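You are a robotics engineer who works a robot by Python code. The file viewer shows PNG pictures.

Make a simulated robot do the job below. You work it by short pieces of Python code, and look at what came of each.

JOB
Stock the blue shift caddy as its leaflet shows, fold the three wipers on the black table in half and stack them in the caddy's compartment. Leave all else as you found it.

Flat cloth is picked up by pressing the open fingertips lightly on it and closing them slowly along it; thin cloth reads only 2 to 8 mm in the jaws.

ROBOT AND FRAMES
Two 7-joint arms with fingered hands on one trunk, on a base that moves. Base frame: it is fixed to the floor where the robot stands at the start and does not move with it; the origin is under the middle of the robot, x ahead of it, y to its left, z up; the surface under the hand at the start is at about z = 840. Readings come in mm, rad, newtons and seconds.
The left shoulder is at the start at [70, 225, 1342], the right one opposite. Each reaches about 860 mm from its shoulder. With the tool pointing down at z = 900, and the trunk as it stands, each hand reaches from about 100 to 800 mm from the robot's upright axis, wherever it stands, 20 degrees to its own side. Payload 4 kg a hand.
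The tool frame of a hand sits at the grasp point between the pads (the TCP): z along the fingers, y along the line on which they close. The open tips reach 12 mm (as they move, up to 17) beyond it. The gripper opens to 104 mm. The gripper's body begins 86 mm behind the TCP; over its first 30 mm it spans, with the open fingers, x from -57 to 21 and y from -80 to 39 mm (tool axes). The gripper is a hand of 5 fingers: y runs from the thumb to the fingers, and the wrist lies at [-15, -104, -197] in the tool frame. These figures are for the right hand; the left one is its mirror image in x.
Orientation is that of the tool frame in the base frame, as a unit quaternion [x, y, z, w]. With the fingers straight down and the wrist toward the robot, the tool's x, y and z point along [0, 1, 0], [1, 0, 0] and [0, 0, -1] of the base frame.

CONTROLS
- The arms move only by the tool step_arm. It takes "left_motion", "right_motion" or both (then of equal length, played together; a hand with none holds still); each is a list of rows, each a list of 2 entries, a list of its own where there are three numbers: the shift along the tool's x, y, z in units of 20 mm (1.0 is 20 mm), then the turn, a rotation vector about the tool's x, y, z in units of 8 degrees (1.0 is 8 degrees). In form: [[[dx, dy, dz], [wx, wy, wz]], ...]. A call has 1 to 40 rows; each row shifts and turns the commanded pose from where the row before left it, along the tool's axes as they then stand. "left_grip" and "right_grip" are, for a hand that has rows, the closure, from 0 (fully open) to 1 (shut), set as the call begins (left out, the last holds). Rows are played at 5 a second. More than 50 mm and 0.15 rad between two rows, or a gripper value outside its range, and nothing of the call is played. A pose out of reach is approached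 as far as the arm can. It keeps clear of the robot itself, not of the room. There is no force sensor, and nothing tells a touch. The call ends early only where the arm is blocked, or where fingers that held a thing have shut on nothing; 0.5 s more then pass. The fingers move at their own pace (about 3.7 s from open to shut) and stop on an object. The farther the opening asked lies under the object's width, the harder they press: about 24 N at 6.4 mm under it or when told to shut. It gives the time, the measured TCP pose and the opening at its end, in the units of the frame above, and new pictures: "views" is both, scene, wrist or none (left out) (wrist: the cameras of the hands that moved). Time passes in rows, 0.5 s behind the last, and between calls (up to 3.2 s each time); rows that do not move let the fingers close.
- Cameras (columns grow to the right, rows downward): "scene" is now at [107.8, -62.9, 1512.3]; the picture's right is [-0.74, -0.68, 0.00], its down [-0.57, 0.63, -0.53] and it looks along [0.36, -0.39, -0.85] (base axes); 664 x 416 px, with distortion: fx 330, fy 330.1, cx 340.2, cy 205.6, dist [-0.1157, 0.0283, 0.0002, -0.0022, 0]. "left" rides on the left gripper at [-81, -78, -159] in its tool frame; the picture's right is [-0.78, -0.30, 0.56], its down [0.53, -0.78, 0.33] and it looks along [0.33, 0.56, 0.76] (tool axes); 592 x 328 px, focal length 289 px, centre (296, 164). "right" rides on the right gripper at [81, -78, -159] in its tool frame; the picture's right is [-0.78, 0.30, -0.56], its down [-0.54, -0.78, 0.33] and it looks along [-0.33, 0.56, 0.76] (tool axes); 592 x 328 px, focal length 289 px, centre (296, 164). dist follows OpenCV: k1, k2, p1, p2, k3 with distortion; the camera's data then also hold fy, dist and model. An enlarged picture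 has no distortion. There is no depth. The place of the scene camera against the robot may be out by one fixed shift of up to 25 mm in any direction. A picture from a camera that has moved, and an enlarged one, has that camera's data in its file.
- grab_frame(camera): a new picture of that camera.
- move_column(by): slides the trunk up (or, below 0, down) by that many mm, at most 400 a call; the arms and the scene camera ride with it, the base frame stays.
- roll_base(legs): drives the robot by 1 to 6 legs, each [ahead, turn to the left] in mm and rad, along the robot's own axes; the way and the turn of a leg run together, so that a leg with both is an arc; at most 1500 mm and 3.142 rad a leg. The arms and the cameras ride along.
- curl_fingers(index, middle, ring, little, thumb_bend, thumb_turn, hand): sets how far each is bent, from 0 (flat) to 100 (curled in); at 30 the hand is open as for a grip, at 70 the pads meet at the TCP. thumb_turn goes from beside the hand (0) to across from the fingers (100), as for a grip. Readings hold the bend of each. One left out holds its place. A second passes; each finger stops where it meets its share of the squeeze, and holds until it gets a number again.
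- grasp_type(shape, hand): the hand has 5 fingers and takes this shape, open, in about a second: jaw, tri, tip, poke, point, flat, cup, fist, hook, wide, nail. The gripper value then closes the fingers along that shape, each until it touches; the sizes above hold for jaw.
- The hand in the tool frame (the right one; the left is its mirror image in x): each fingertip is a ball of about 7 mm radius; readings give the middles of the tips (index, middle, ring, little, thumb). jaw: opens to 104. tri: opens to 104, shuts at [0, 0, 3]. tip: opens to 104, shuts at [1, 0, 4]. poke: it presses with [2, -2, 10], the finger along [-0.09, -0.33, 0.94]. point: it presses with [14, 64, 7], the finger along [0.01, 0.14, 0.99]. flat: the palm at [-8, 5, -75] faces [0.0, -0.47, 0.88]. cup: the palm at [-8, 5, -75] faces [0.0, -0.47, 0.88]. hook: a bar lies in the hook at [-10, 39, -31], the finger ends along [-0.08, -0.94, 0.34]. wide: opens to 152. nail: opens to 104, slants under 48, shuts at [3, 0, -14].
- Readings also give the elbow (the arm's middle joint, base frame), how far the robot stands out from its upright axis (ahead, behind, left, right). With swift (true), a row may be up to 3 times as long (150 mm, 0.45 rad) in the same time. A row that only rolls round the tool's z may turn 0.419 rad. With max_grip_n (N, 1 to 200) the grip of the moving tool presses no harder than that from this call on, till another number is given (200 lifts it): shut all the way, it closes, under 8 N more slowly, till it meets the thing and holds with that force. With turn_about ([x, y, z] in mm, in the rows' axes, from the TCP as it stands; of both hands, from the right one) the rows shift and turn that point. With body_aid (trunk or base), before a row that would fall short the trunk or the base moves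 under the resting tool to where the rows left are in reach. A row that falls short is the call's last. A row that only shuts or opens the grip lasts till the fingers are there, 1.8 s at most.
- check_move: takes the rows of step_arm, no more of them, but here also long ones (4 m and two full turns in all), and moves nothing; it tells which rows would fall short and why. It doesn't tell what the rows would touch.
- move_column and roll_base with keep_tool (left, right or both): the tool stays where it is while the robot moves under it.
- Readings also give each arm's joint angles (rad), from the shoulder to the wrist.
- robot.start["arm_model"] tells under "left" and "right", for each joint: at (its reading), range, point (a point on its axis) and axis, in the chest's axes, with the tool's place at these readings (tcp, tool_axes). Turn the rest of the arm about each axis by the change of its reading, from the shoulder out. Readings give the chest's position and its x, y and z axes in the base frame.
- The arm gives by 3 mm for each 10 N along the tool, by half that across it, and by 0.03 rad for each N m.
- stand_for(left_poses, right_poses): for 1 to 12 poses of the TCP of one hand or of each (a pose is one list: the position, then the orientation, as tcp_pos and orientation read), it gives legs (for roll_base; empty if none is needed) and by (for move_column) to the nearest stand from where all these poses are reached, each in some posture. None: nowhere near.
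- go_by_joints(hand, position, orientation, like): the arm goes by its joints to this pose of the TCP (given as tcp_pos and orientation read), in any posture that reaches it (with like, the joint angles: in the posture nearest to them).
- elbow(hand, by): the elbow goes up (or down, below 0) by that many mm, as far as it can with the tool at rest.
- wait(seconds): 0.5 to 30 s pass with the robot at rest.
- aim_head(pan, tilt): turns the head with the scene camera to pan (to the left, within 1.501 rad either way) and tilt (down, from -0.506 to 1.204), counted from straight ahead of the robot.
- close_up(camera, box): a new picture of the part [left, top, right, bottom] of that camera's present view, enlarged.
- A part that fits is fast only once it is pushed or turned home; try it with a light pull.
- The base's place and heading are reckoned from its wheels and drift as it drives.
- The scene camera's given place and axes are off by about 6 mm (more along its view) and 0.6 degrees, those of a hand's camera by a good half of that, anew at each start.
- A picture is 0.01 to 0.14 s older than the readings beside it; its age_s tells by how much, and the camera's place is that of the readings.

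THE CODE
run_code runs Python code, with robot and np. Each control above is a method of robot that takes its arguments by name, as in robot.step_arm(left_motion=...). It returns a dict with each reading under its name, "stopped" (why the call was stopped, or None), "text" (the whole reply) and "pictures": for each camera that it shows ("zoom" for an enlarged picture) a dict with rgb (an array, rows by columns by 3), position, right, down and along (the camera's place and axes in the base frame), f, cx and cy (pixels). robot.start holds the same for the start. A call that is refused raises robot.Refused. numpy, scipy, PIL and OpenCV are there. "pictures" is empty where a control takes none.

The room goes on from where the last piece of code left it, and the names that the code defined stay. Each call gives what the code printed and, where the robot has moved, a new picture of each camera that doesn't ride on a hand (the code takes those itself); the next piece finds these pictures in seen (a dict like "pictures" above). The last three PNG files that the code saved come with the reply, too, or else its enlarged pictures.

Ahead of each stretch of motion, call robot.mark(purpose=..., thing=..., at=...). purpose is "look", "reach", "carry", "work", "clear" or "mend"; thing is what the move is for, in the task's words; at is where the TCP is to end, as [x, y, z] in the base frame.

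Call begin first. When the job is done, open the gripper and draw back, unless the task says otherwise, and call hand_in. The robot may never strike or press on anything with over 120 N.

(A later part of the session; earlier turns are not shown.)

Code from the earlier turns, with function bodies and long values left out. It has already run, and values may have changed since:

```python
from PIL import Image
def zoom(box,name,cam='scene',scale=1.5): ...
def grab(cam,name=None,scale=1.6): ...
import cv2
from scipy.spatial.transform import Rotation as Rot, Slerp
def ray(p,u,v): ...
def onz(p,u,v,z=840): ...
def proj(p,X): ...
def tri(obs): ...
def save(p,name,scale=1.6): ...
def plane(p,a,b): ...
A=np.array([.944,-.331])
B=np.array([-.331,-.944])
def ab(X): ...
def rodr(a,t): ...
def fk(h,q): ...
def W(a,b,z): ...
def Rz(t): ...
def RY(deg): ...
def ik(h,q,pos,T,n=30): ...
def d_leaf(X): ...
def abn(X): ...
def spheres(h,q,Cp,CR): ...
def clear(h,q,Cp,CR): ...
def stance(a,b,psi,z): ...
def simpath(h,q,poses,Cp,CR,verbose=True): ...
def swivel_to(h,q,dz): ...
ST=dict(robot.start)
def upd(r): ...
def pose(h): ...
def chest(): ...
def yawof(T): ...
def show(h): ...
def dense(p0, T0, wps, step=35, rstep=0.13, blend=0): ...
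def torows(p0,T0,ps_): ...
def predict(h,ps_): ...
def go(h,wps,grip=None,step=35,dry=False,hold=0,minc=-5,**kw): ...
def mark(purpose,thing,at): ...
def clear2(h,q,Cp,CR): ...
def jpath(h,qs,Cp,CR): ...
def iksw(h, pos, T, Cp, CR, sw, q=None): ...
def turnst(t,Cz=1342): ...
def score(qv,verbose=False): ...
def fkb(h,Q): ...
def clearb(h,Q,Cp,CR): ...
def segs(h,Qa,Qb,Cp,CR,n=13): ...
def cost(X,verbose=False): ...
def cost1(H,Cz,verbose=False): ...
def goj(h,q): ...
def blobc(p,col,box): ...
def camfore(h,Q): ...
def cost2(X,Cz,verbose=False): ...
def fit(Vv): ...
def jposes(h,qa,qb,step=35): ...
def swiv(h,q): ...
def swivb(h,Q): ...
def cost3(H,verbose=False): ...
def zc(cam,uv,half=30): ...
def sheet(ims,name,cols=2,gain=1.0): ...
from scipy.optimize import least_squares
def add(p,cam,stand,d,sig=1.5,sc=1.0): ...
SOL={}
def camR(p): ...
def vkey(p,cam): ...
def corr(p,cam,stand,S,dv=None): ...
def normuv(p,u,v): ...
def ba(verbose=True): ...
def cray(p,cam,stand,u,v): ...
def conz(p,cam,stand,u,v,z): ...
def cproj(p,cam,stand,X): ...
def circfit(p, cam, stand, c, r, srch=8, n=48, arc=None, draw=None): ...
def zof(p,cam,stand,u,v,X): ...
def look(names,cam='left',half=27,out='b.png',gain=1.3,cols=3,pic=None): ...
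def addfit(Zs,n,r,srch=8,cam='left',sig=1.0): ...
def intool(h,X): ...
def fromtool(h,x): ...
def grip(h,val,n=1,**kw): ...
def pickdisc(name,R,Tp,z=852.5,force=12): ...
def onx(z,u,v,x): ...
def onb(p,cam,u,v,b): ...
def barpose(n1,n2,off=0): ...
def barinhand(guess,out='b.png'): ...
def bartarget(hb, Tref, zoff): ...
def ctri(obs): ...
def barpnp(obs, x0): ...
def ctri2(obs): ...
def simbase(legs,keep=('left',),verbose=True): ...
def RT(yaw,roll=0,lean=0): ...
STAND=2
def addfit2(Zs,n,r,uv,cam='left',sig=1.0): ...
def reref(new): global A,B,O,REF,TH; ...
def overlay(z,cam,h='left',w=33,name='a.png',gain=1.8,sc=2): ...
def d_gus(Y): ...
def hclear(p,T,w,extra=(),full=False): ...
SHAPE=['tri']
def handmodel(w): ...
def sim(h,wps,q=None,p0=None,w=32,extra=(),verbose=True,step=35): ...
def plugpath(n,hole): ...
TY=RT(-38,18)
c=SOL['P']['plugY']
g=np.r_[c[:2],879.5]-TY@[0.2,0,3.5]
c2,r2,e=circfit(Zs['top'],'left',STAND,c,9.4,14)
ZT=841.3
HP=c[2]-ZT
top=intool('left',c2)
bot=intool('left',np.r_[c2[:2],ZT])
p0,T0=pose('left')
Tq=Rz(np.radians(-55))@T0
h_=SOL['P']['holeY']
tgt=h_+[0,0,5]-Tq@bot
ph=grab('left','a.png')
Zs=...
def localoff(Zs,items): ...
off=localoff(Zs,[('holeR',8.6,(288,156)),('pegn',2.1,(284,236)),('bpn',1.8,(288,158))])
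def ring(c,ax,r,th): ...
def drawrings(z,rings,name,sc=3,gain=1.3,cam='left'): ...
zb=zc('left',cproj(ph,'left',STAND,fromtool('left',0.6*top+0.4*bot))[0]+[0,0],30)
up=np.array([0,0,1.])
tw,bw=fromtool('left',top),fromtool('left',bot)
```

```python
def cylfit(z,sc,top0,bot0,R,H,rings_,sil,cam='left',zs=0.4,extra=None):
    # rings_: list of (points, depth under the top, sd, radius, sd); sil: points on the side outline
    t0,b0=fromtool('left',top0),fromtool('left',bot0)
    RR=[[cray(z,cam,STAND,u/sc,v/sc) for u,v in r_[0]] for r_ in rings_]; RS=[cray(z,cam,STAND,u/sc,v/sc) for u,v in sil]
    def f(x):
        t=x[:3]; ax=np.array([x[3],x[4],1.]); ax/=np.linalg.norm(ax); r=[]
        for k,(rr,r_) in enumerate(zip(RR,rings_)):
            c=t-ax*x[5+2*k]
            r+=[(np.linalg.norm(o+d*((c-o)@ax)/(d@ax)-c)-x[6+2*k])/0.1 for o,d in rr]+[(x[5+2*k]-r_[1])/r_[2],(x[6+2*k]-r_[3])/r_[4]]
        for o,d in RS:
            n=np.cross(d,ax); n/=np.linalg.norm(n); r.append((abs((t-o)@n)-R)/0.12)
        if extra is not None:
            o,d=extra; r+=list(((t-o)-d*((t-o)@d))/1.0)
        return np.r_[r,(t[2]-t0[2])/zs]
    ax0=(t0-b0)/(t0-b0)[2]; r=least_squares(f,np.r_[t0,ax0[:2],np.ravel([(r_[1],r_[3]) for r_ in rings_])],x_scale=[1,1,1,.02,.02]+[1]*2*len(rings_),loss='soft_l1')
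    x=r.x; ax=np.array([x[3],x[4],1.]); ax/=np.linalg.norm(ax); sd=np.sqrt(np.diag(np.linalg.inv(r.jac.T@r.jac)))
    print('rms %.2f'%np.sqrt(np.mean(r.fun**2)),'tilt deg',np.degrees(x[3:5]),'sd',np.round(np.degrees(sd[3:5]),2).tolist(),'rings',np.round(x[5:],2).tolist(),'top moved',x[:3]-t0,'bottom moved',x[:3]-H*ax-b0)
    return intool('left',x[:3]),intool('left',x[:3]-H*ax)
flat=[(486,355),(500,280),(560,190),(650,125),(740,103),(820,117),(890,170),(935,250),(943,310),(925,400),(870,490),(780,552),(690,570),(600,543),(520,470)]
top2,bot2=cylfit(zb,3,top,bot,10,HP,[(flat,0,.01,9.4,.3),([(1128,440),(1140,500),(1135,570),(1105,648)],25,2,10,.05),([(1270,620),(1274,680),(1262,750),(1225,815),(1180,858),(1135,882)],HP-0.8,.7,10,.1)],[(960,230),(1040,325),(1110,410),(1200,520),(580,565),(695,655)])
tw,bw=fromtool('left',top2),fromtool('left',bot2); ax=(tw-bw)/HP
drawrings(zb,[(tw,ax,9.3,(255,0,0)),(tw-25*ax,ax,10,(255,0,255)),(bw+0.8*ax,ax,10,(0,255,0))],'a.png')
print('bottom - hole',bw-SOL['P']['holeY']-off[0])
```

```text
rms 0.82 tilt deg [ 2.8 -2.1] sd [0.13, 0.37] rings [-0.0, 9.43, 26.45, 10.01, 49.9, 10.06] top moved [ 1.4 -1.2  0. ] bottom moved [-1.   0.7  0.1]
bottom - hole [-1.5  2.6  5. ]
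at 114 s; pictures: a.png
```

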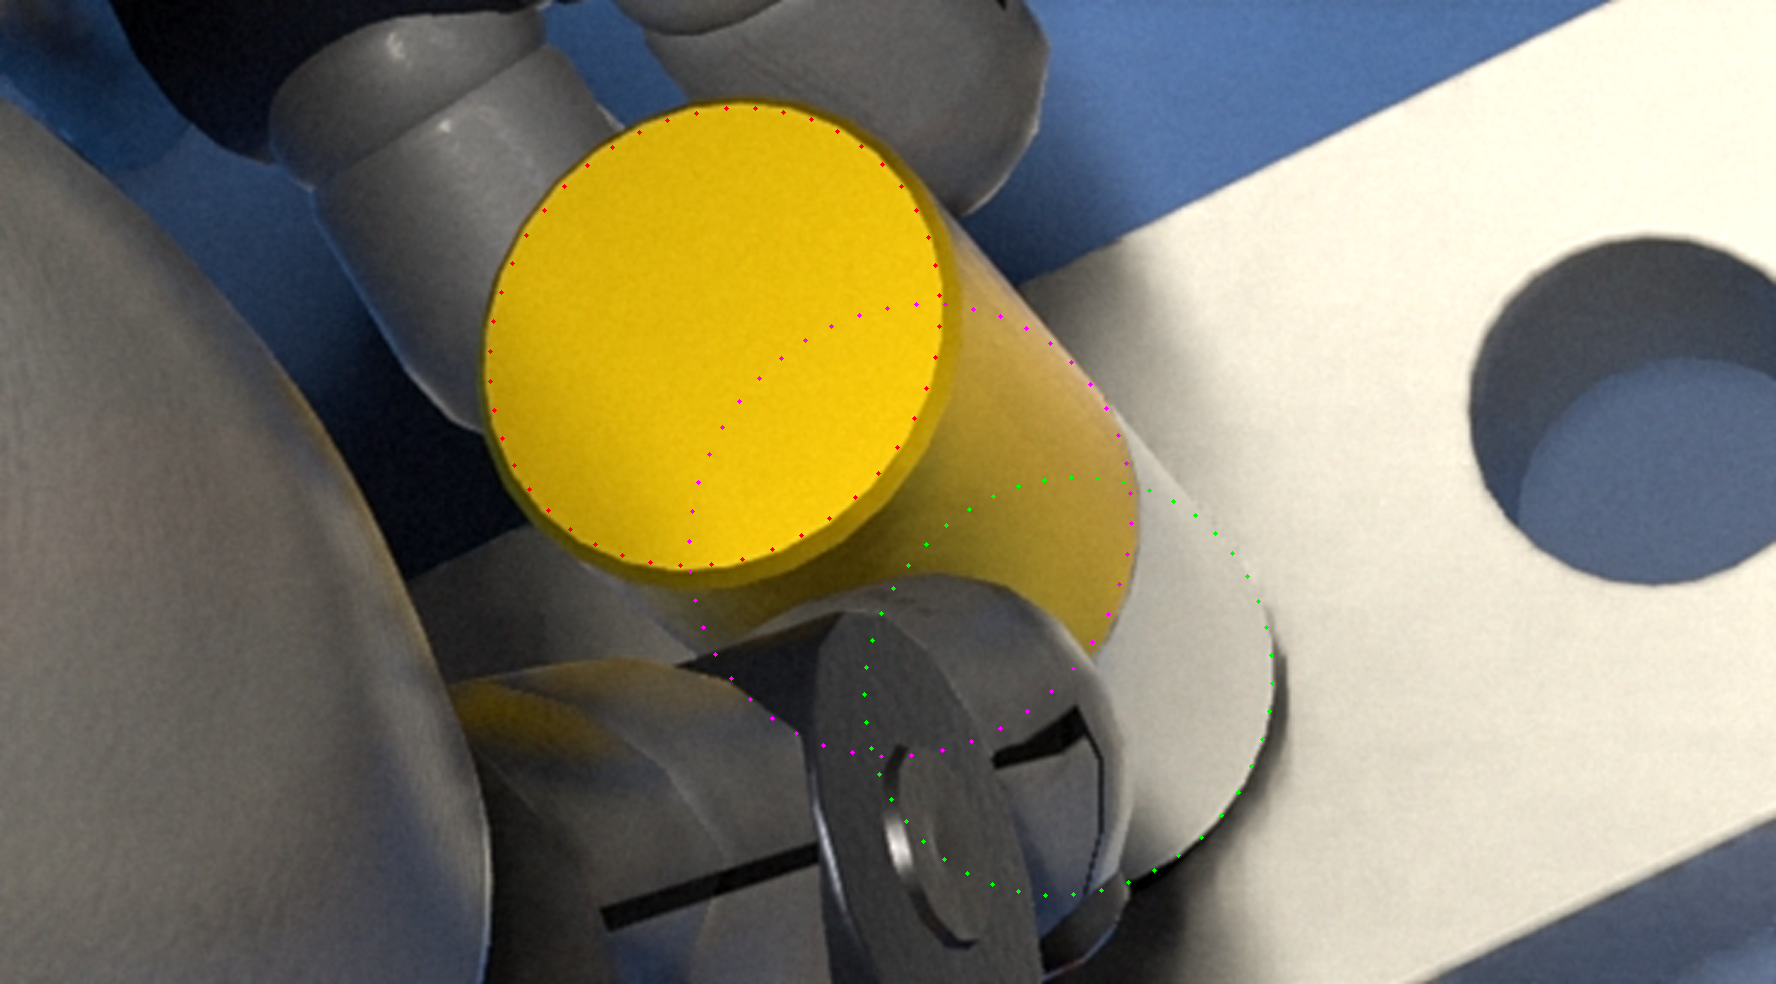

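```python
def plumb(top_,bot_,T):
    ax=T@(top_-bot_); ax/=np.linalg.norm(ax); v=np.cross(ax,[0,0,1.]); return Rot.from_rotvec(v/np.linalg.norm(v)*np.arcsin(np.linalg.norm(v))).as_matrix()@T
p0,T0=pose('left'); Tq=plumb(top2,bot2,T0); h_=SOL['P']['holeY']+off[0]; t1=h_+[0,0,2]-Tq@bot2
go('left',[(t1,Tq,3)],minc=-30)
ph=grab('left')
Zs=look(['holeR','bpn','pegn'],pic=ph,out=None); off=localoff(Zs,[('holeR',8.6,None),('pegn',2.1,None)])
zb2=zc('left',cproj(ph,'left',STAND,fromtool('left',0.6*top+0.4*bot))[0],30)
tw,bw=fromtool('left',top2),fromtool('left',bot2); ax=(tw-bw)/HP
drawrings(zb2,[(tw,ax,9.4,(255,0,0)),(tw-26.4*ax,ax,10,(255,0,255)),(bw+0.6*ax,ax,10.05,(0,255,0)),(SOL['P']['holeY']+off[0],up,10.6,(0,128,255))],'a.png',gain=1.2)
print(bw-SOL['P']['holeY']-off[0],np.degrees(ax[:2]))
```

```text
predict left 2 rows; leaflet (56, 'cam') wall (185, 'fore') err 0 elbow [ 292.  493. 1264.] [-0.05, 1.17, -0.6, 1.69, 1.75, -0.52, -0.71]
left abz [288.  851.7 910.5] yaw -93.0 tilt 14.5 w 11.4 q [-0.06, 1.17, -0.6, 1.69, 1.76, -0.52, -0.72] ((56, 'cam'), (190, 'fore'), array([ 292.,  494., 1264.])) chest z 1405.2
holeR d 17.3 e 0.03 [-0.2, -1.11, 0.0]
pegn d 4.2 e 0.02 [-0.16, -0.96, 0.0]
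[-0.1 -1.1  2. ] [0.1 0.1]
at 114 s; pictures: scene, a.png
```

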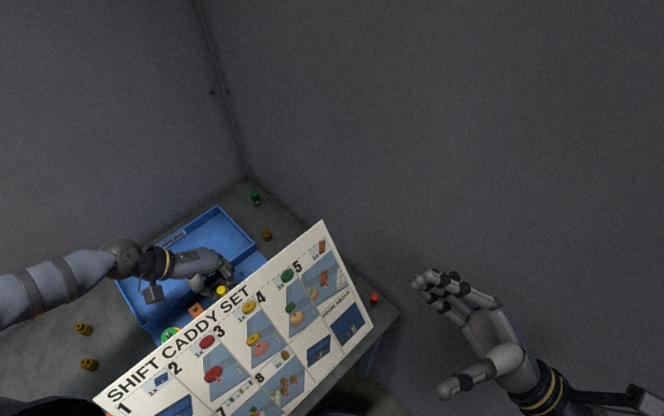

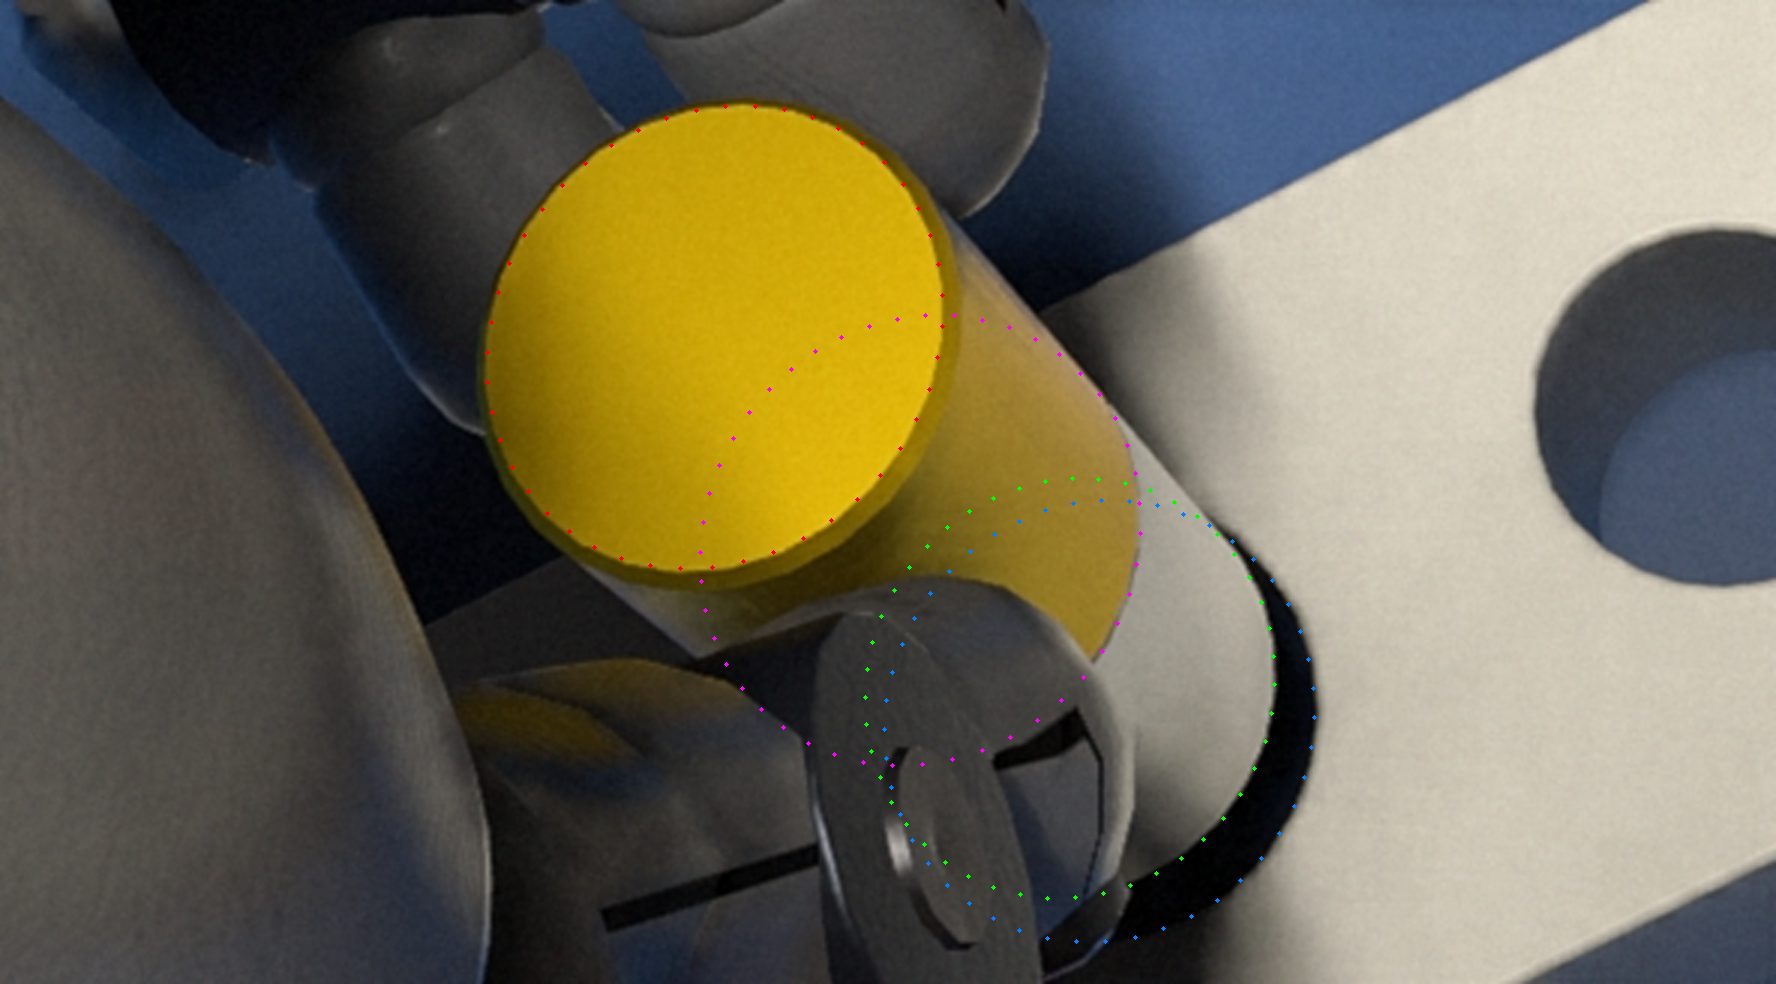

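```python
p0,T0=pose('left'); d=SOL['P']['holeY']+off[0]-bw; p1=p0+[d[0],d[1],-0.5]
go('left',[(p1,T0),(p1,T0),(p1-[0,0,8],T0,2)],minc=-30)
def checkplug(top_,bot_,R,hole,name='a.png',cap=26.4):
    ph=grab('left'); z=zc('left',cproj(ph,'left',STAND,fromtool('left',0.6*top_+0.4*bot_))[0],30)
    tw,bw=fromtool('left',top_),fromtool('left',bot_); ax=(tw-bw)/np.linalg.norm(tw-bw)
    drawrings(z,[(tw,ax,R-0.6,(255,0,0)),(tw-cap*ax,ax,R,(255,0,255)),(bw+0.6*ax,ax,R,(0,255,0)),(hole,up,R+0.6,(0,128,255))],name,gain=1.2,sc=2)
    print('bottom - hole',bw-hole,'tilt',np.degrees(ax[:2])); return z
z=checkplug(top2,bot2,10,SOL['P']['holeY']+off[0])
```

```text
predict left 6 rows; leaflet (56, 'cam') wall (190, 'fore') err 0 elbow [ 289.  495. 1258.] [-0.06, 1.15, -0.6, 1.67, 1.76, -0.53, -0.75]
left abz [288.1 850.5 902.1] yaw -93.0 tilt 14.5 w 11.4 q [-0.06, 1.14, -0.6, 1.66, 1.76, -0.53, -0.75] ((58, 'cam'), (189, 'fore'), array([ 289.,  494., 1258.])) chest z 1405.2
bottom - hole [ 0.4 -0.  -6.4] tilt [0.1 0.1]
at 116 s; pictures: scene, a.png
```

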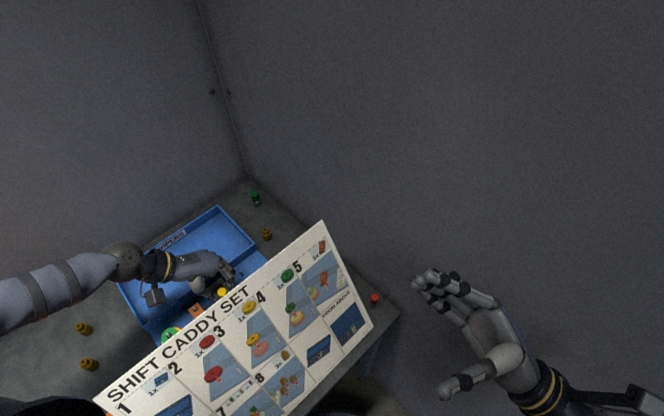

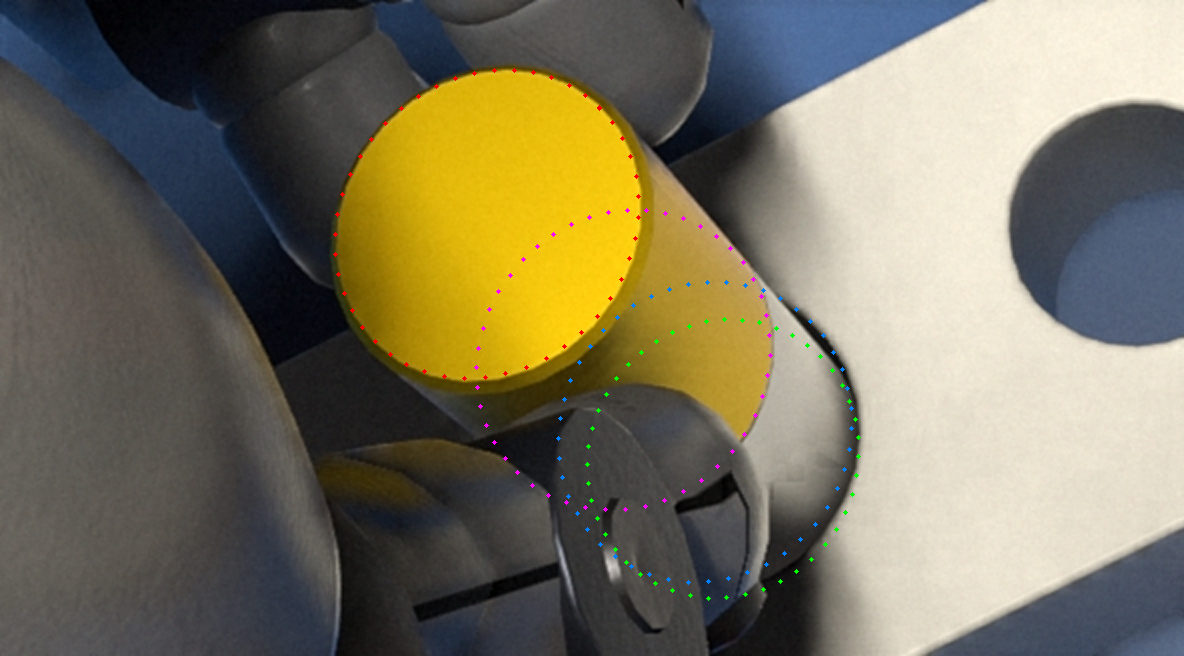

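```python
go('left',[(p1-[0,0,19.2],T0,3)],minc=-30)
z=checkplug(top2,bot2,10,SOL['P']['holeY']+off[0],'b.png')
mark('clear','the yellow plug',p1+[0,0,20])
grip('left',0.655)
TG=RT(-42,10); c=SOL['P']['plugG']; p0,T0=pose('left')
path=[(p0+[0,0,34],T0,18),(W(390,940,940),RT(-68,12)),(np.r_[c[:2],932]-22*np.r_[B,0],TG),(np.r_[c[:2],913]-TG@[0.2,0,3.5]*[1,1,0],TG,15)]
q=sim('left',path+[(np.r_[c[:2],883],TG)],w=36)
mark('reach','the green plug',np.r_[c[:2],884])
go('left',path,minc=-30)
ph=grab('left','a.png')
Zs=look(['plugG','bush3'],pic=ph,out='c.png',gain=2.0,half=34)
```

```text
predict left 4 rows; leaflet (57, 'cam') wall (190, 'fore') err 0 elbow [ 285.  497. 1248.] [-0.06, 1.11, -0.6, 1.63, 1.76, -0.53, -0.78]
left abz [287.3 850.6 891.3] yaw -93.0 tilt 14.7 w 11.4 q [-0.06, 1.11, -0.6, 1.63, 1.76, -0.53, -0.78] ((59, 'cam'), (190, 'fore'), array([ 285.,  497., 1249.])) chest z 1405.2
bottom - hole [ -0.5   0.1 -17.2] tilt [0.3 0.1]
grip 34.8 [[-8.2, 25.3, 4.0], [8.9, 24.7, 4.1], [25.0, -6.1, -56.0], [36.1, -8.2, -63.0], [1.5, -27.4, 3.0]]
[287. 850. 925.] err 0 hand 59 arm leaf/wall/other/body [113. 190. 306. 233.] sw 99 [-0.07, 1.21, -0.59, 1.74, 1.76, -0.52, -0.68]
[390. 941. 940.] err 0 hand 65 arm leaf/wall/other/body [122. 144. 306. 239.] sw 82 [0.26, 1.04, -0.65, 1.54, 1.23, -0.59, 0.04]
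[ 484. 1054.  932.] err 0 hand 33 arm leaf/wall/other/body [ 77. 108. 306. 250.] sw 58 [0.6, 0.65, -0.64, 1.06, 0.72, -0.73, 0.5]
[ 484. 1076.  913.] err 0 hand 12 arm leaf/wall/other/body [ 69. 107. 306. 241.] sw 56 [0.66, 0.57, -0.66, 0.91, 0.72, -0.68, 0.45]
[ 484. 1076.  883.] err 0 hand 11 arm leaf/wall/other/body [ 59. 106. 303. 233.] sw 55 [0.68, 0.51, -0.67, 0.77, 0.75, -0.59, 0.37]
predict left 13 rows; leaflet (56, 'cam') wall (11, 'fing') err 0 elbow [ 282.  715. 1191.] [0.67, 0.57, -0.67, 0.91, 0.72, -0.67, 0.45]
left abz [ 483.6 1076.3  911.7] yaw -42.1 tilt 9.9 w 34.8 q [0.66, 0.56, -0.66, 0.9, 0.72, -0.68, 0.44] ((69, 'upper'), (10, 'fing'), array([ 281.,  717., 1190.])) chest z 1404.4
bush3 out of view [467.2 404.2]
at 122 s; pictures: scene, b.png, a.png, c.png
```

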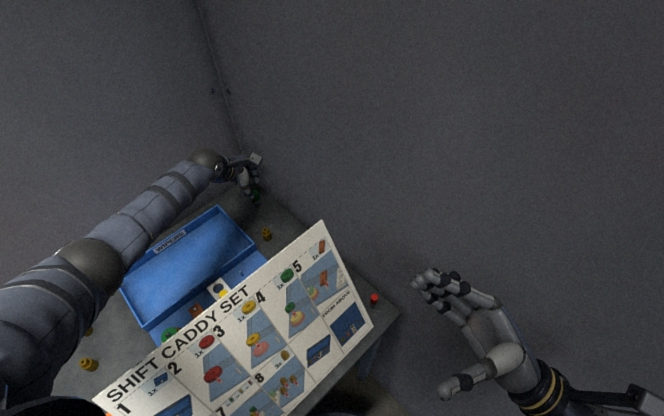

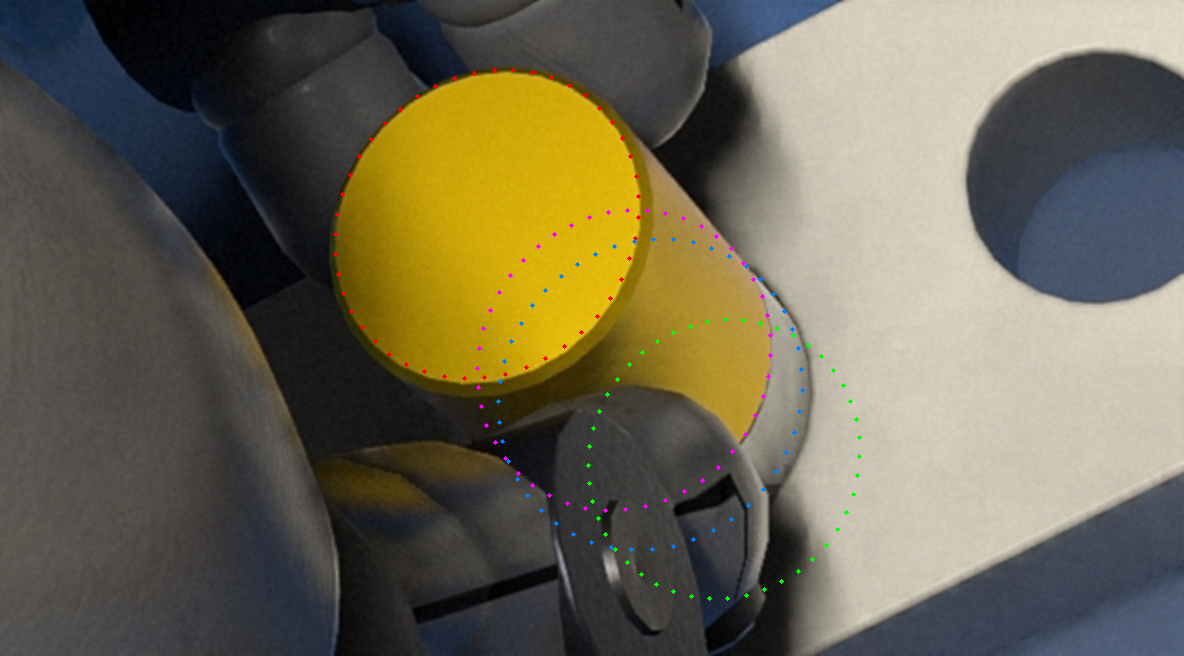

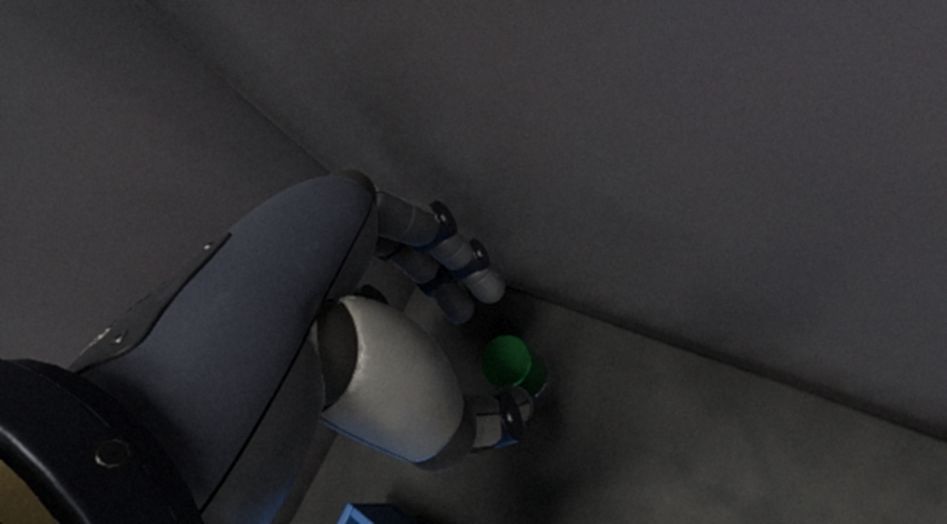

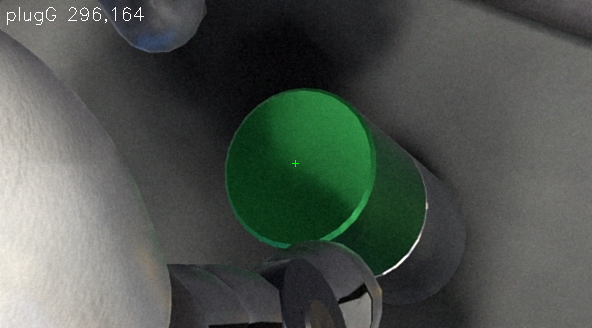

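```python
c,r2,e=circfit(Zs['plugG'],'left',STAND,SOL['P']['plugG'],11.8,10); print(2*r2,e,c-SOL['P']['plugG'])
g=np.r_[c[:2],879.5]-TG@[0.2,0,3.5]
go('left',[(g+[0,0,20],TG,12),(g,TG,10)],minc=-30)
grip('left',1.0,max_grip_n=12)
Zs=look([('top',c)],out='c.png',gain=2.0,half=34)
c2,r2,e=circfit(Zs['top'],'left',STAND,c,11.8,14); print(2*r2,e,c2-c)
top=intool('left',c2); bot=intool('left',np.r_[c2[:2],ZT]); print(top,bot)
p0,T0=pose('left'); Tq=Rz(np.radians(-51))@T0; h_=SOL['P']['holeG']+off[0]; tgt=h_+[0,0,4]-Tq@bot
mark('carry','the green plug into the far hole',tgt-[0,0,22])
go('left',[(p0+[0,0,14],T0,14),(W(478,1066,935),T0),(W(400,950,942),Rz(np.radians(-26))@T0),(tgt+[0,0,24]+np.r_[8*A+15*B,0],Tq),(tgt+[0,0,12],Tq,15),(tgt,Tq,12)],minc=-30)
ph=grab('left')
Zs=look(['holeR','bpn','pegn','pegf'],pic=ph,out=None); off=localoff(Zs,[('holeR',8.6,None),('pegn',2.1,None)])
zb=zc('left',cproj(ph,'left',STAND,fromtool('left',0.6*top+0.4*bot))[0],30)
tw,bw=fromtool('left',top),fromtool('left',bot)
drawrings(zb,[(tw,up,11.4,(255,0,0)),(tw-26.4*up,up,12,(255,0,255)),(bw+0.6*up,up,12,(0,255,0)),(SOL['P']['holeG']+off[0],up,12.6,(0,128,255))],'a.png',gain=1.5)
```

```text
23.098481426422715 0.08565692573488093 [-0.1  0.1  0. ]
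predict left 3 rows; leaflet (60, 'upper') wall (11, 'fing') err 0 elbow [ 273.  731. 1185.] [0.67, 0.51, -0.67, 0.77, 0.76, -0.59, 0.37]
left abz [ 483.9 1075.2  883.1] yaw -42.1 tilt 9.9 w 34.8 q [0.68, 0.52, -0.67, 0.77, 0.76, -0.59, 0.36] ((60, 'upper'), (11, 'fing'), array([ 273.,  731., 1185.])) chest z 1404.4
grip 16.9 [[-7.3, 15.7, 3.9], [7.8, 15.0, 3.9], [24.8, -6.8, -60.2], [34.1, -8.0, -66.3], [-0.5, -15.8, 3.2]]
23.59705995812944 0.061136692044829744 [ 0.5 -2.4  0. ]
[-2.8  2.6 -7.9] [ 5.9  2.7 41.8]
predict left 15 rows; leaflet (64, 'upper') wall (11, 'fing') err 0 elbow [ 301.  500. 1273.] [0.02, 1.2, -0.64, 1.64, 1.75, -0.53, -0.74]
left abz [327.5 849.8 912. ] yaw -92.8 tilt 10.0 w 17.1 q [0.01, 1.19, -0.63, 1.64, 1.74, -0.53, -0.74] ((81, 'cam'), (165, 'fore'), array([ 300.,  500., 1271.])) chest z 1405.2
holeR d 17.3 e 0.03 [0.12, -0.95, 0.0]
pegn d 4.2 e 0.02 [0.18, -0.81, 0.0]
at 128 s; pictures: scene, c.png, a.png
```

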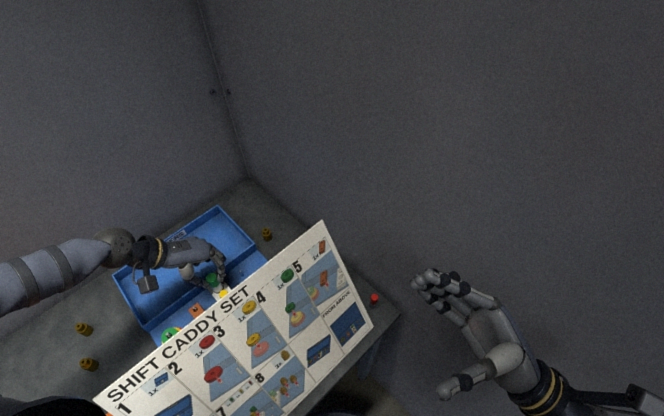

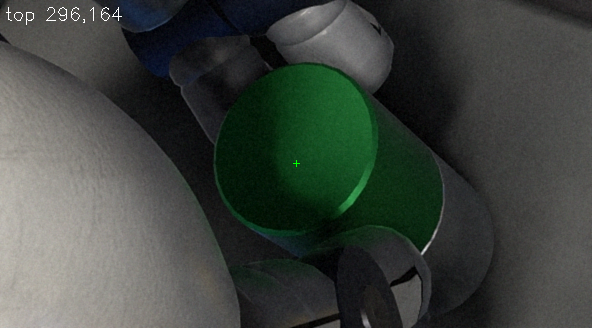

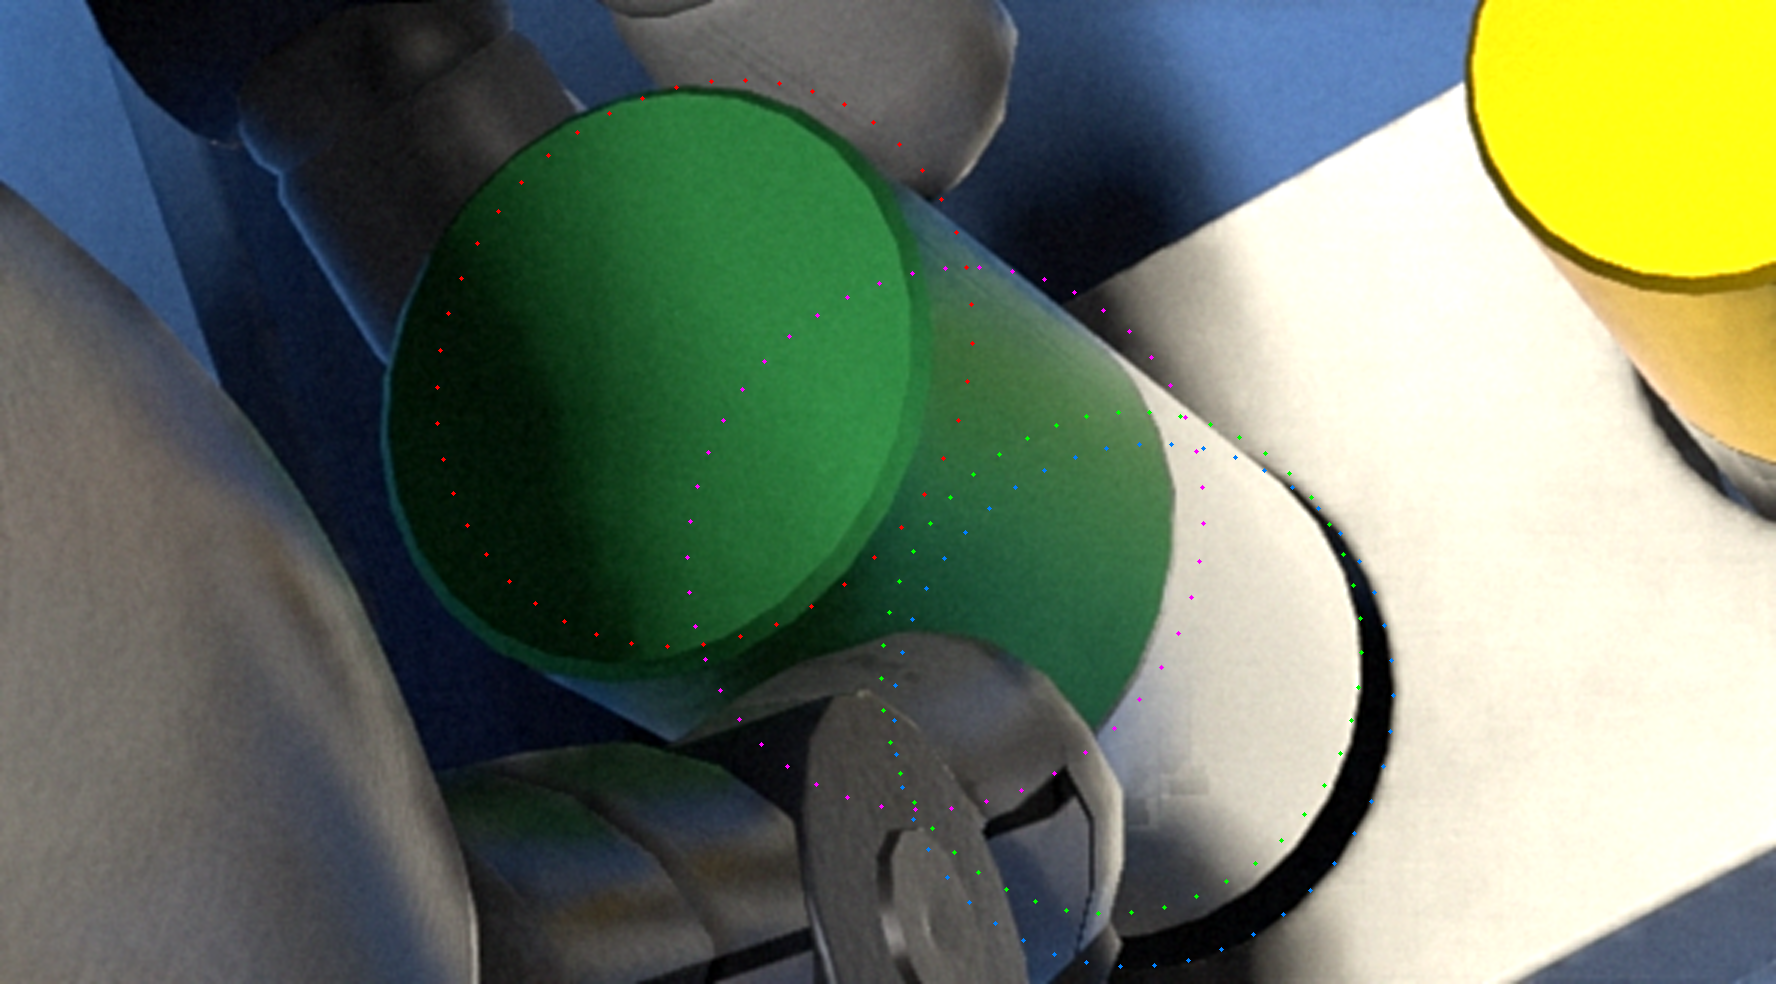

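```python
flat=[(388,430),(400,330),(450,230),(540,142),(620,103),(695,92),(780,112),(850,165),(900,255),(910,340),(897,440),(850,535),(760,620),(640,661),(540,655),(450,597),(405,520)]
top2,bot2=cylfit(zb,3,top,bot,12,HP,[(flat,0,.01,11.4,.15),([(1140,385),(1166,445),(1175,500),(1164,595),(1140,670),(1102,725)],26.4,.7,12,.05),([(1315,522),(1348,575),(1360,650),(1352,735),(1322,810),(1260,882),(1190,922),(1130,936)],HP-0.6,.5,12.05,.1)],[(945,215),(1060,305),(1170,400),(1260,468),(560,682),(665,737)])
p0,T0=pose('left'); Tq=plumb(top2,bot2,T0); h_=SOL['P']['holeG']+off[0]; t1=h_+[0,0,2]-Tq@bot2
go('left',[(t1,Tq,3)],minc=-30)
Zs=look(['holeR','pegn'],out=None); off=localoff(Zs,[('holeR',8.6,None),('pegn',2.1,None)])
z=checkplug(top2,bot2,12,SOL['P']['holeG']+off[0])
```

```text
rms 0.70 tilt deg [ 1.7 -2.3] sd [0.11, 0.29] rings [-0.0, 11.52, 26.27, 12.02, 49.92, 12.04] top moved [ 2.  -1.1  0.3] bottom moved [0.6 1.  0.4]
predict left 1 rows; leaflet (72, 'cam') wall (174, 'fore') err 0 elbow [ 299.  495. 1275.] [-0.03, 1.2, -0.63, 1.67, 1.72, -0.46, -0.74]
left abz [326.3 848.4 911.1] yaw -92.8 tilt 7.9 w 17.1 q [-0.02, 1.2, -0.63, 1.66, 1.72, -0.47, -0.74] ((72, 'cam'), (174, 'fore'), array([ 299.,  495., 1275.])) chest z 1405.2
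holeR d 17.3 e 0.02 [-0.07, 0.02, 0.0]
pegn d 4.1 e 0.02 [-0.14, -0.07, 0.0]
bottom - hole [ 0.3 -0.4  2.6] tilt [ 0.1 -0.3]
at 129 s; pictures: scene, a.png
```

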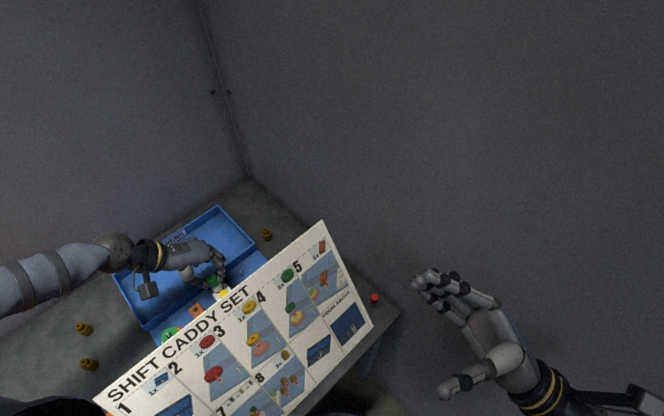

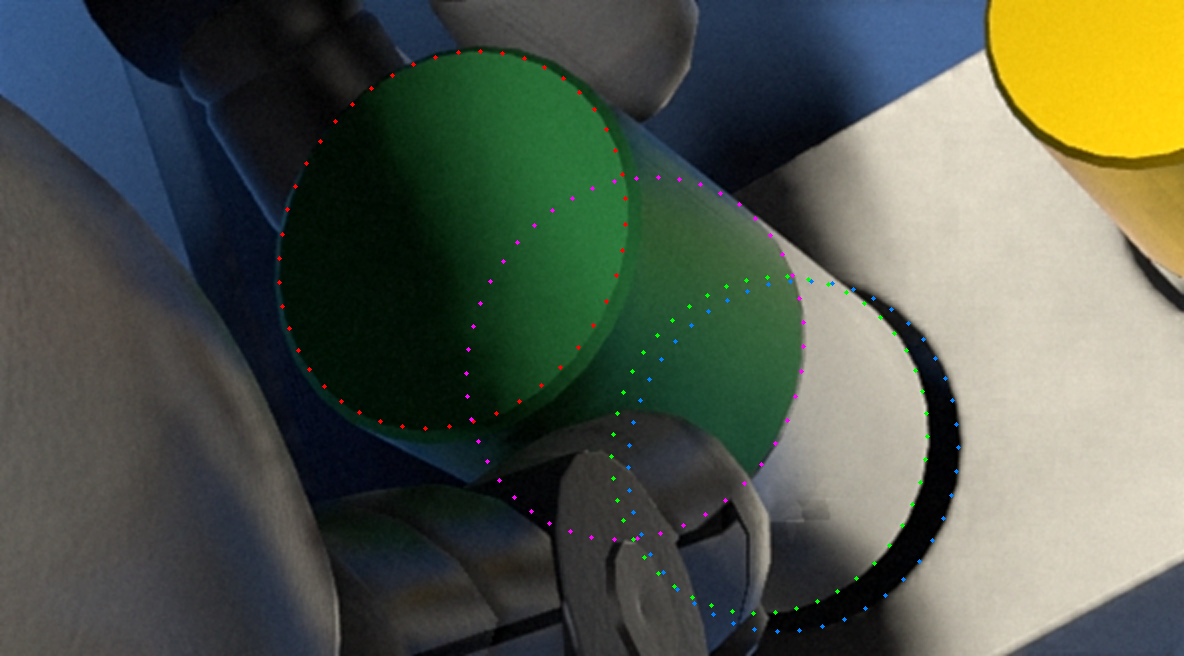

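```python
p0,T0=pose('left'); d=SOL['P']['holeG']+off[0]-fromtool('left',bot2); p1=p0+d
go('left',[(p1+[0,0,1.5],T0),(p1-[0,0,7],T0,2)],minc=-30)
z=checkplug(top2,bot2,12,SOL['P']['holeG']+off[0])
tw=fromtool('left',top2); c_,r2,e=circfit(z,'left',STAND,tw,11.5,6); print(c_-tw,2*r2)
if np.linalg.norm(c_-tw)<0.8 and abs(pose('left')[0][2]-(p1[2]-7))<1.2:
    go('left',[(p1-[0,0,17.8],T0,3)],minc=-30)
    z=checkplug(top2,bot2,12,SOL['P']['holeG']+off[0],'b.png')
```

```text
predict left 6 rows; leaflet (72, 'cam') wall (174, 'fore') err 0 elbow [ 296.  497. 1267.] [-0.02, 1.18, -0.63, 1.64, 1.72, -0.47, -0.76]
left abz [326.1 848.5 901.9] yaw -92.8 tilt 7.9 w 17.5 q [-0.02, 1.18, -0.63, 1.64, 1.72, -0.47, -0.77] ((74, 'cam'), (173, 'fore'), array([ 296.,  497., 1267.])) chest z 1405.2
bottom - hole [ 0.1 -0.4 -6.6] tilt [ 0.1 -0.3]
[-0.3  0.3  0. ] 23.023016550467066
predict left 4 rows; leaflet (74, 'cam') wall (174, 'fore') err 0 elbow [ 292.  499. 1258.] [-0.02, 1.15, -0.63, 1.61, 1.72, -0.47, -0.79]
left abz [325.8 848.7 890.9] yaw -92.8 tilt 7.9 w 17.5 q [-0.02, 1.15, -0.63, 1.6, 1.72, -0.47, -0.8] ((76, 'cam'), (174, 'fore'), array([ 292.,  499., 1258.])) chest z 1405.3
bottom - hole [ -0.3  -0.5 -17.6] tilt [ 0.1 -0.3]
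at 131 s; pictures: scene, a.png, b.png
```

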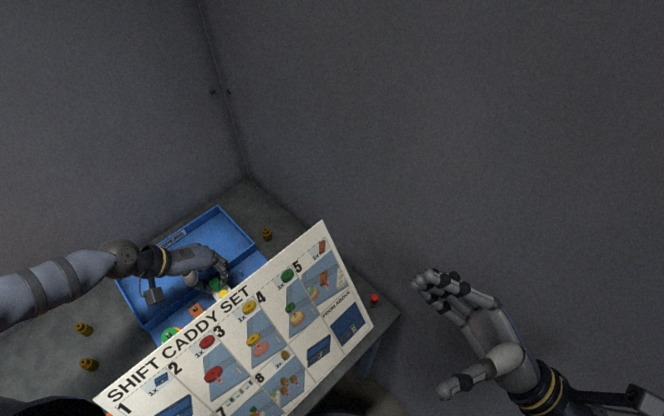

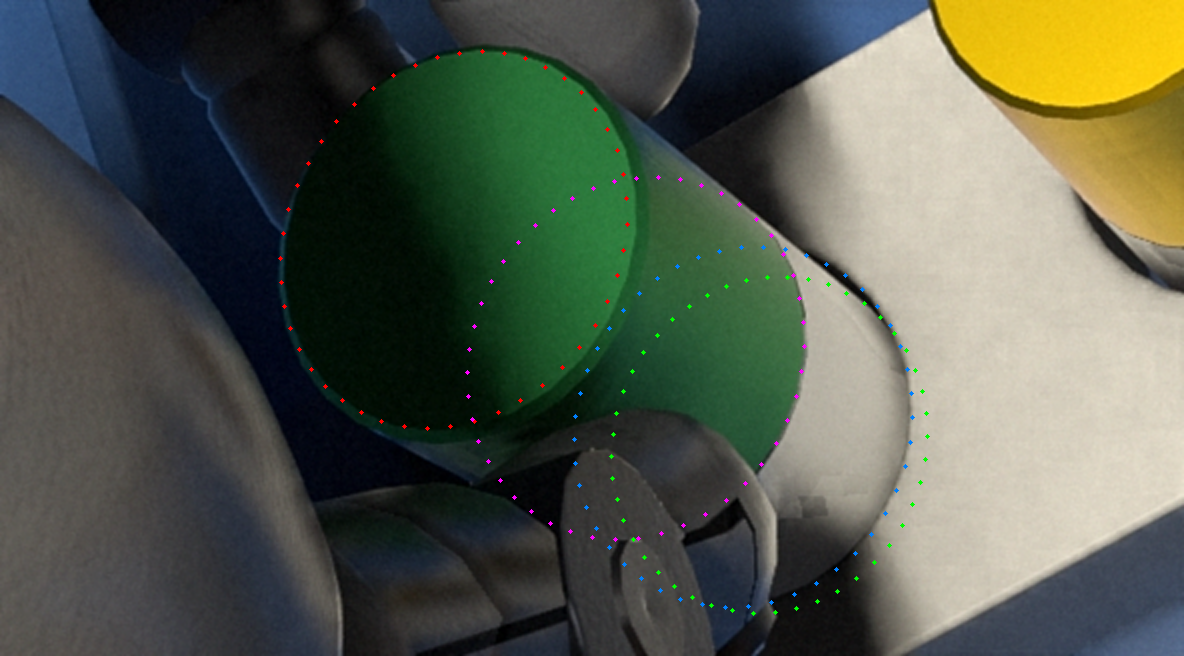

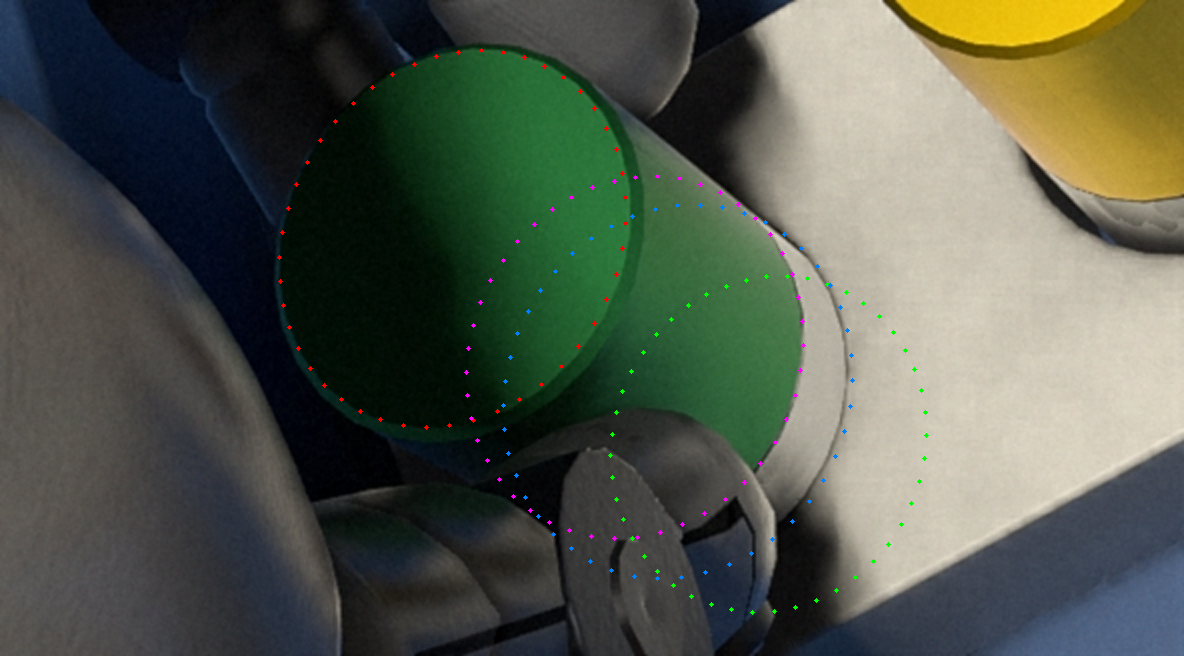

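```python
mark('clear','the green plug',p1+[0,0,25])
grip('left',0.64)
p0,T0=pose('left'); go('left',[(p0+[0,0,45],T0,20)],minc=-30)
Cp,CR=chest(); print(ab(Cp),ab(Cp+CR@[70,225,0]))
SHAPE[0]='jaw'; TR=RT(-42,-9,18); gR=np.r_[SOL['P']['plugR'][:2],884]
print(hclear(gR,TR,25,full=True))
qr=np.array(ST['right_joint angles']); Xo,ro,no=spheres('right',qr,Cp,CR); print([(n,x.round().tolist()) for n,x in zip(no,abn(Xo))][15:])
for sw in (40,60,80,100,120):
    q,e=iksw('left',gR,TR,Cp,CR,sw); X,r,n=spheres('left',q,Cp,CR); Y=abn(X)
    print(sw,'e%.0f'%e,np.round(q,2).tolist(),'leaf',(d_leaf(Y[:16])-r[:16]).min().round(),'other',(np.linalg.norm(X[:,None]-Xo[None],axis=2)-r[:,None]-ro[None]).min().round(),clearb('left',q[None],Cp,CR)[0][0],'elbow',Y[5])
```

```text
grip 37.4 [[-7.6, 26.5, 3.4], [8.0, 26.4, 4.4], [25.1, -7.2, -55.9], [36.9, -7.9, -62.1], [0.2, -27.3, 3.5]]
predict left 3 rows; leaflet (71, 'cam') wall (175, 'fore') err 0 elbow [ 305.  490. 1296.] [-0.03, 1.27, -0.62, 1.74, 1.71, -0.46, -0.67]
left abz [325.  848.  935.2] yaw -92.8 tilt 7.8 w 37.4 q [-0.04, 1.27, -0.61, 1.74, 1.7, -0.46, -0.67] ((72, 'cam'), (175, 'fore'), array([ 305.,  490., 1295.])) chest z 1405.2
[-188.2  718.4 1405.2] [  38.   652.2 1405.2]
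[(np.float64(5.0), [45.0, 31.0, -67.0]), (np.float64(4.6), [-12.0, 37.0, -36.0]), (np.float64(999.0), [-6.0, 20.0, 4.0])]
[('fore', [-287.0, 1042.0, 1137.0]), ('flange', [-236.0, 1033.0, 1157.0]), ('palm', [-190.0, 1028.0, 1171.0]), ('palm', [-142.0, 1034.0, 1186.0]), ('cam', [-275.0, 1051.0, 1243.0]), ('cam', [-300.0, 1057.0, 1243.0]), ('cam', [-274.0, 1046.0, 1200.0]), ('thumb', [-130.0, 957.0, 1224.0]), ('thumb', [-172.0, 982.0, 1205.0]), ('fing', [-67.0, 1008.0, 1217.0]), ('fing', [-71.0, 1017.0, 1184.0]), ('fing', [-93.0, 1034.0, 1230.0])]
40 e0 [0.46, 0.09, -1.47, 1.43, -0.47, -1.64, 1.65] leaf -35.0 other 76.0 [-35.  -13.4   7.   57.7] elbow [ 129.3  768.9 1109.7]
60 e0 [0.68, 0.08, -1.76, 1.43, -0.19, -1.72, 1.87] leaf -29.0 other 76.0 [-28.9 -13.4   7.   99.3] elbow [ 158.   818.  1145.6]
80 e0 [0.89, 0.01, -2.05, 1.43, 0.11, -1.73, 2.11] leaf 14.0 other 68.0 [  3.2 -13.4   7.  115.1] elbow [ 164.8  868.4 1189.7]
100 e0 [1.07, -0.12, -2.31, 1.42, 0.4, -1.67, 2.34] leaf 54.0 other 50.0 [  3.2 -13.4   7.  115.1] elbow [ 149.   913.9 1236.6]
120 e0 [1.22, -0.28, -2.55, 1.42, 0.66, -1.55, 2.54] leaf 96.0 other 27.0 [  3.2 -13.4   7.  115.1] elbow [ 112.4  949.1 1280.7]
at 134 s; pictures: scene
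```

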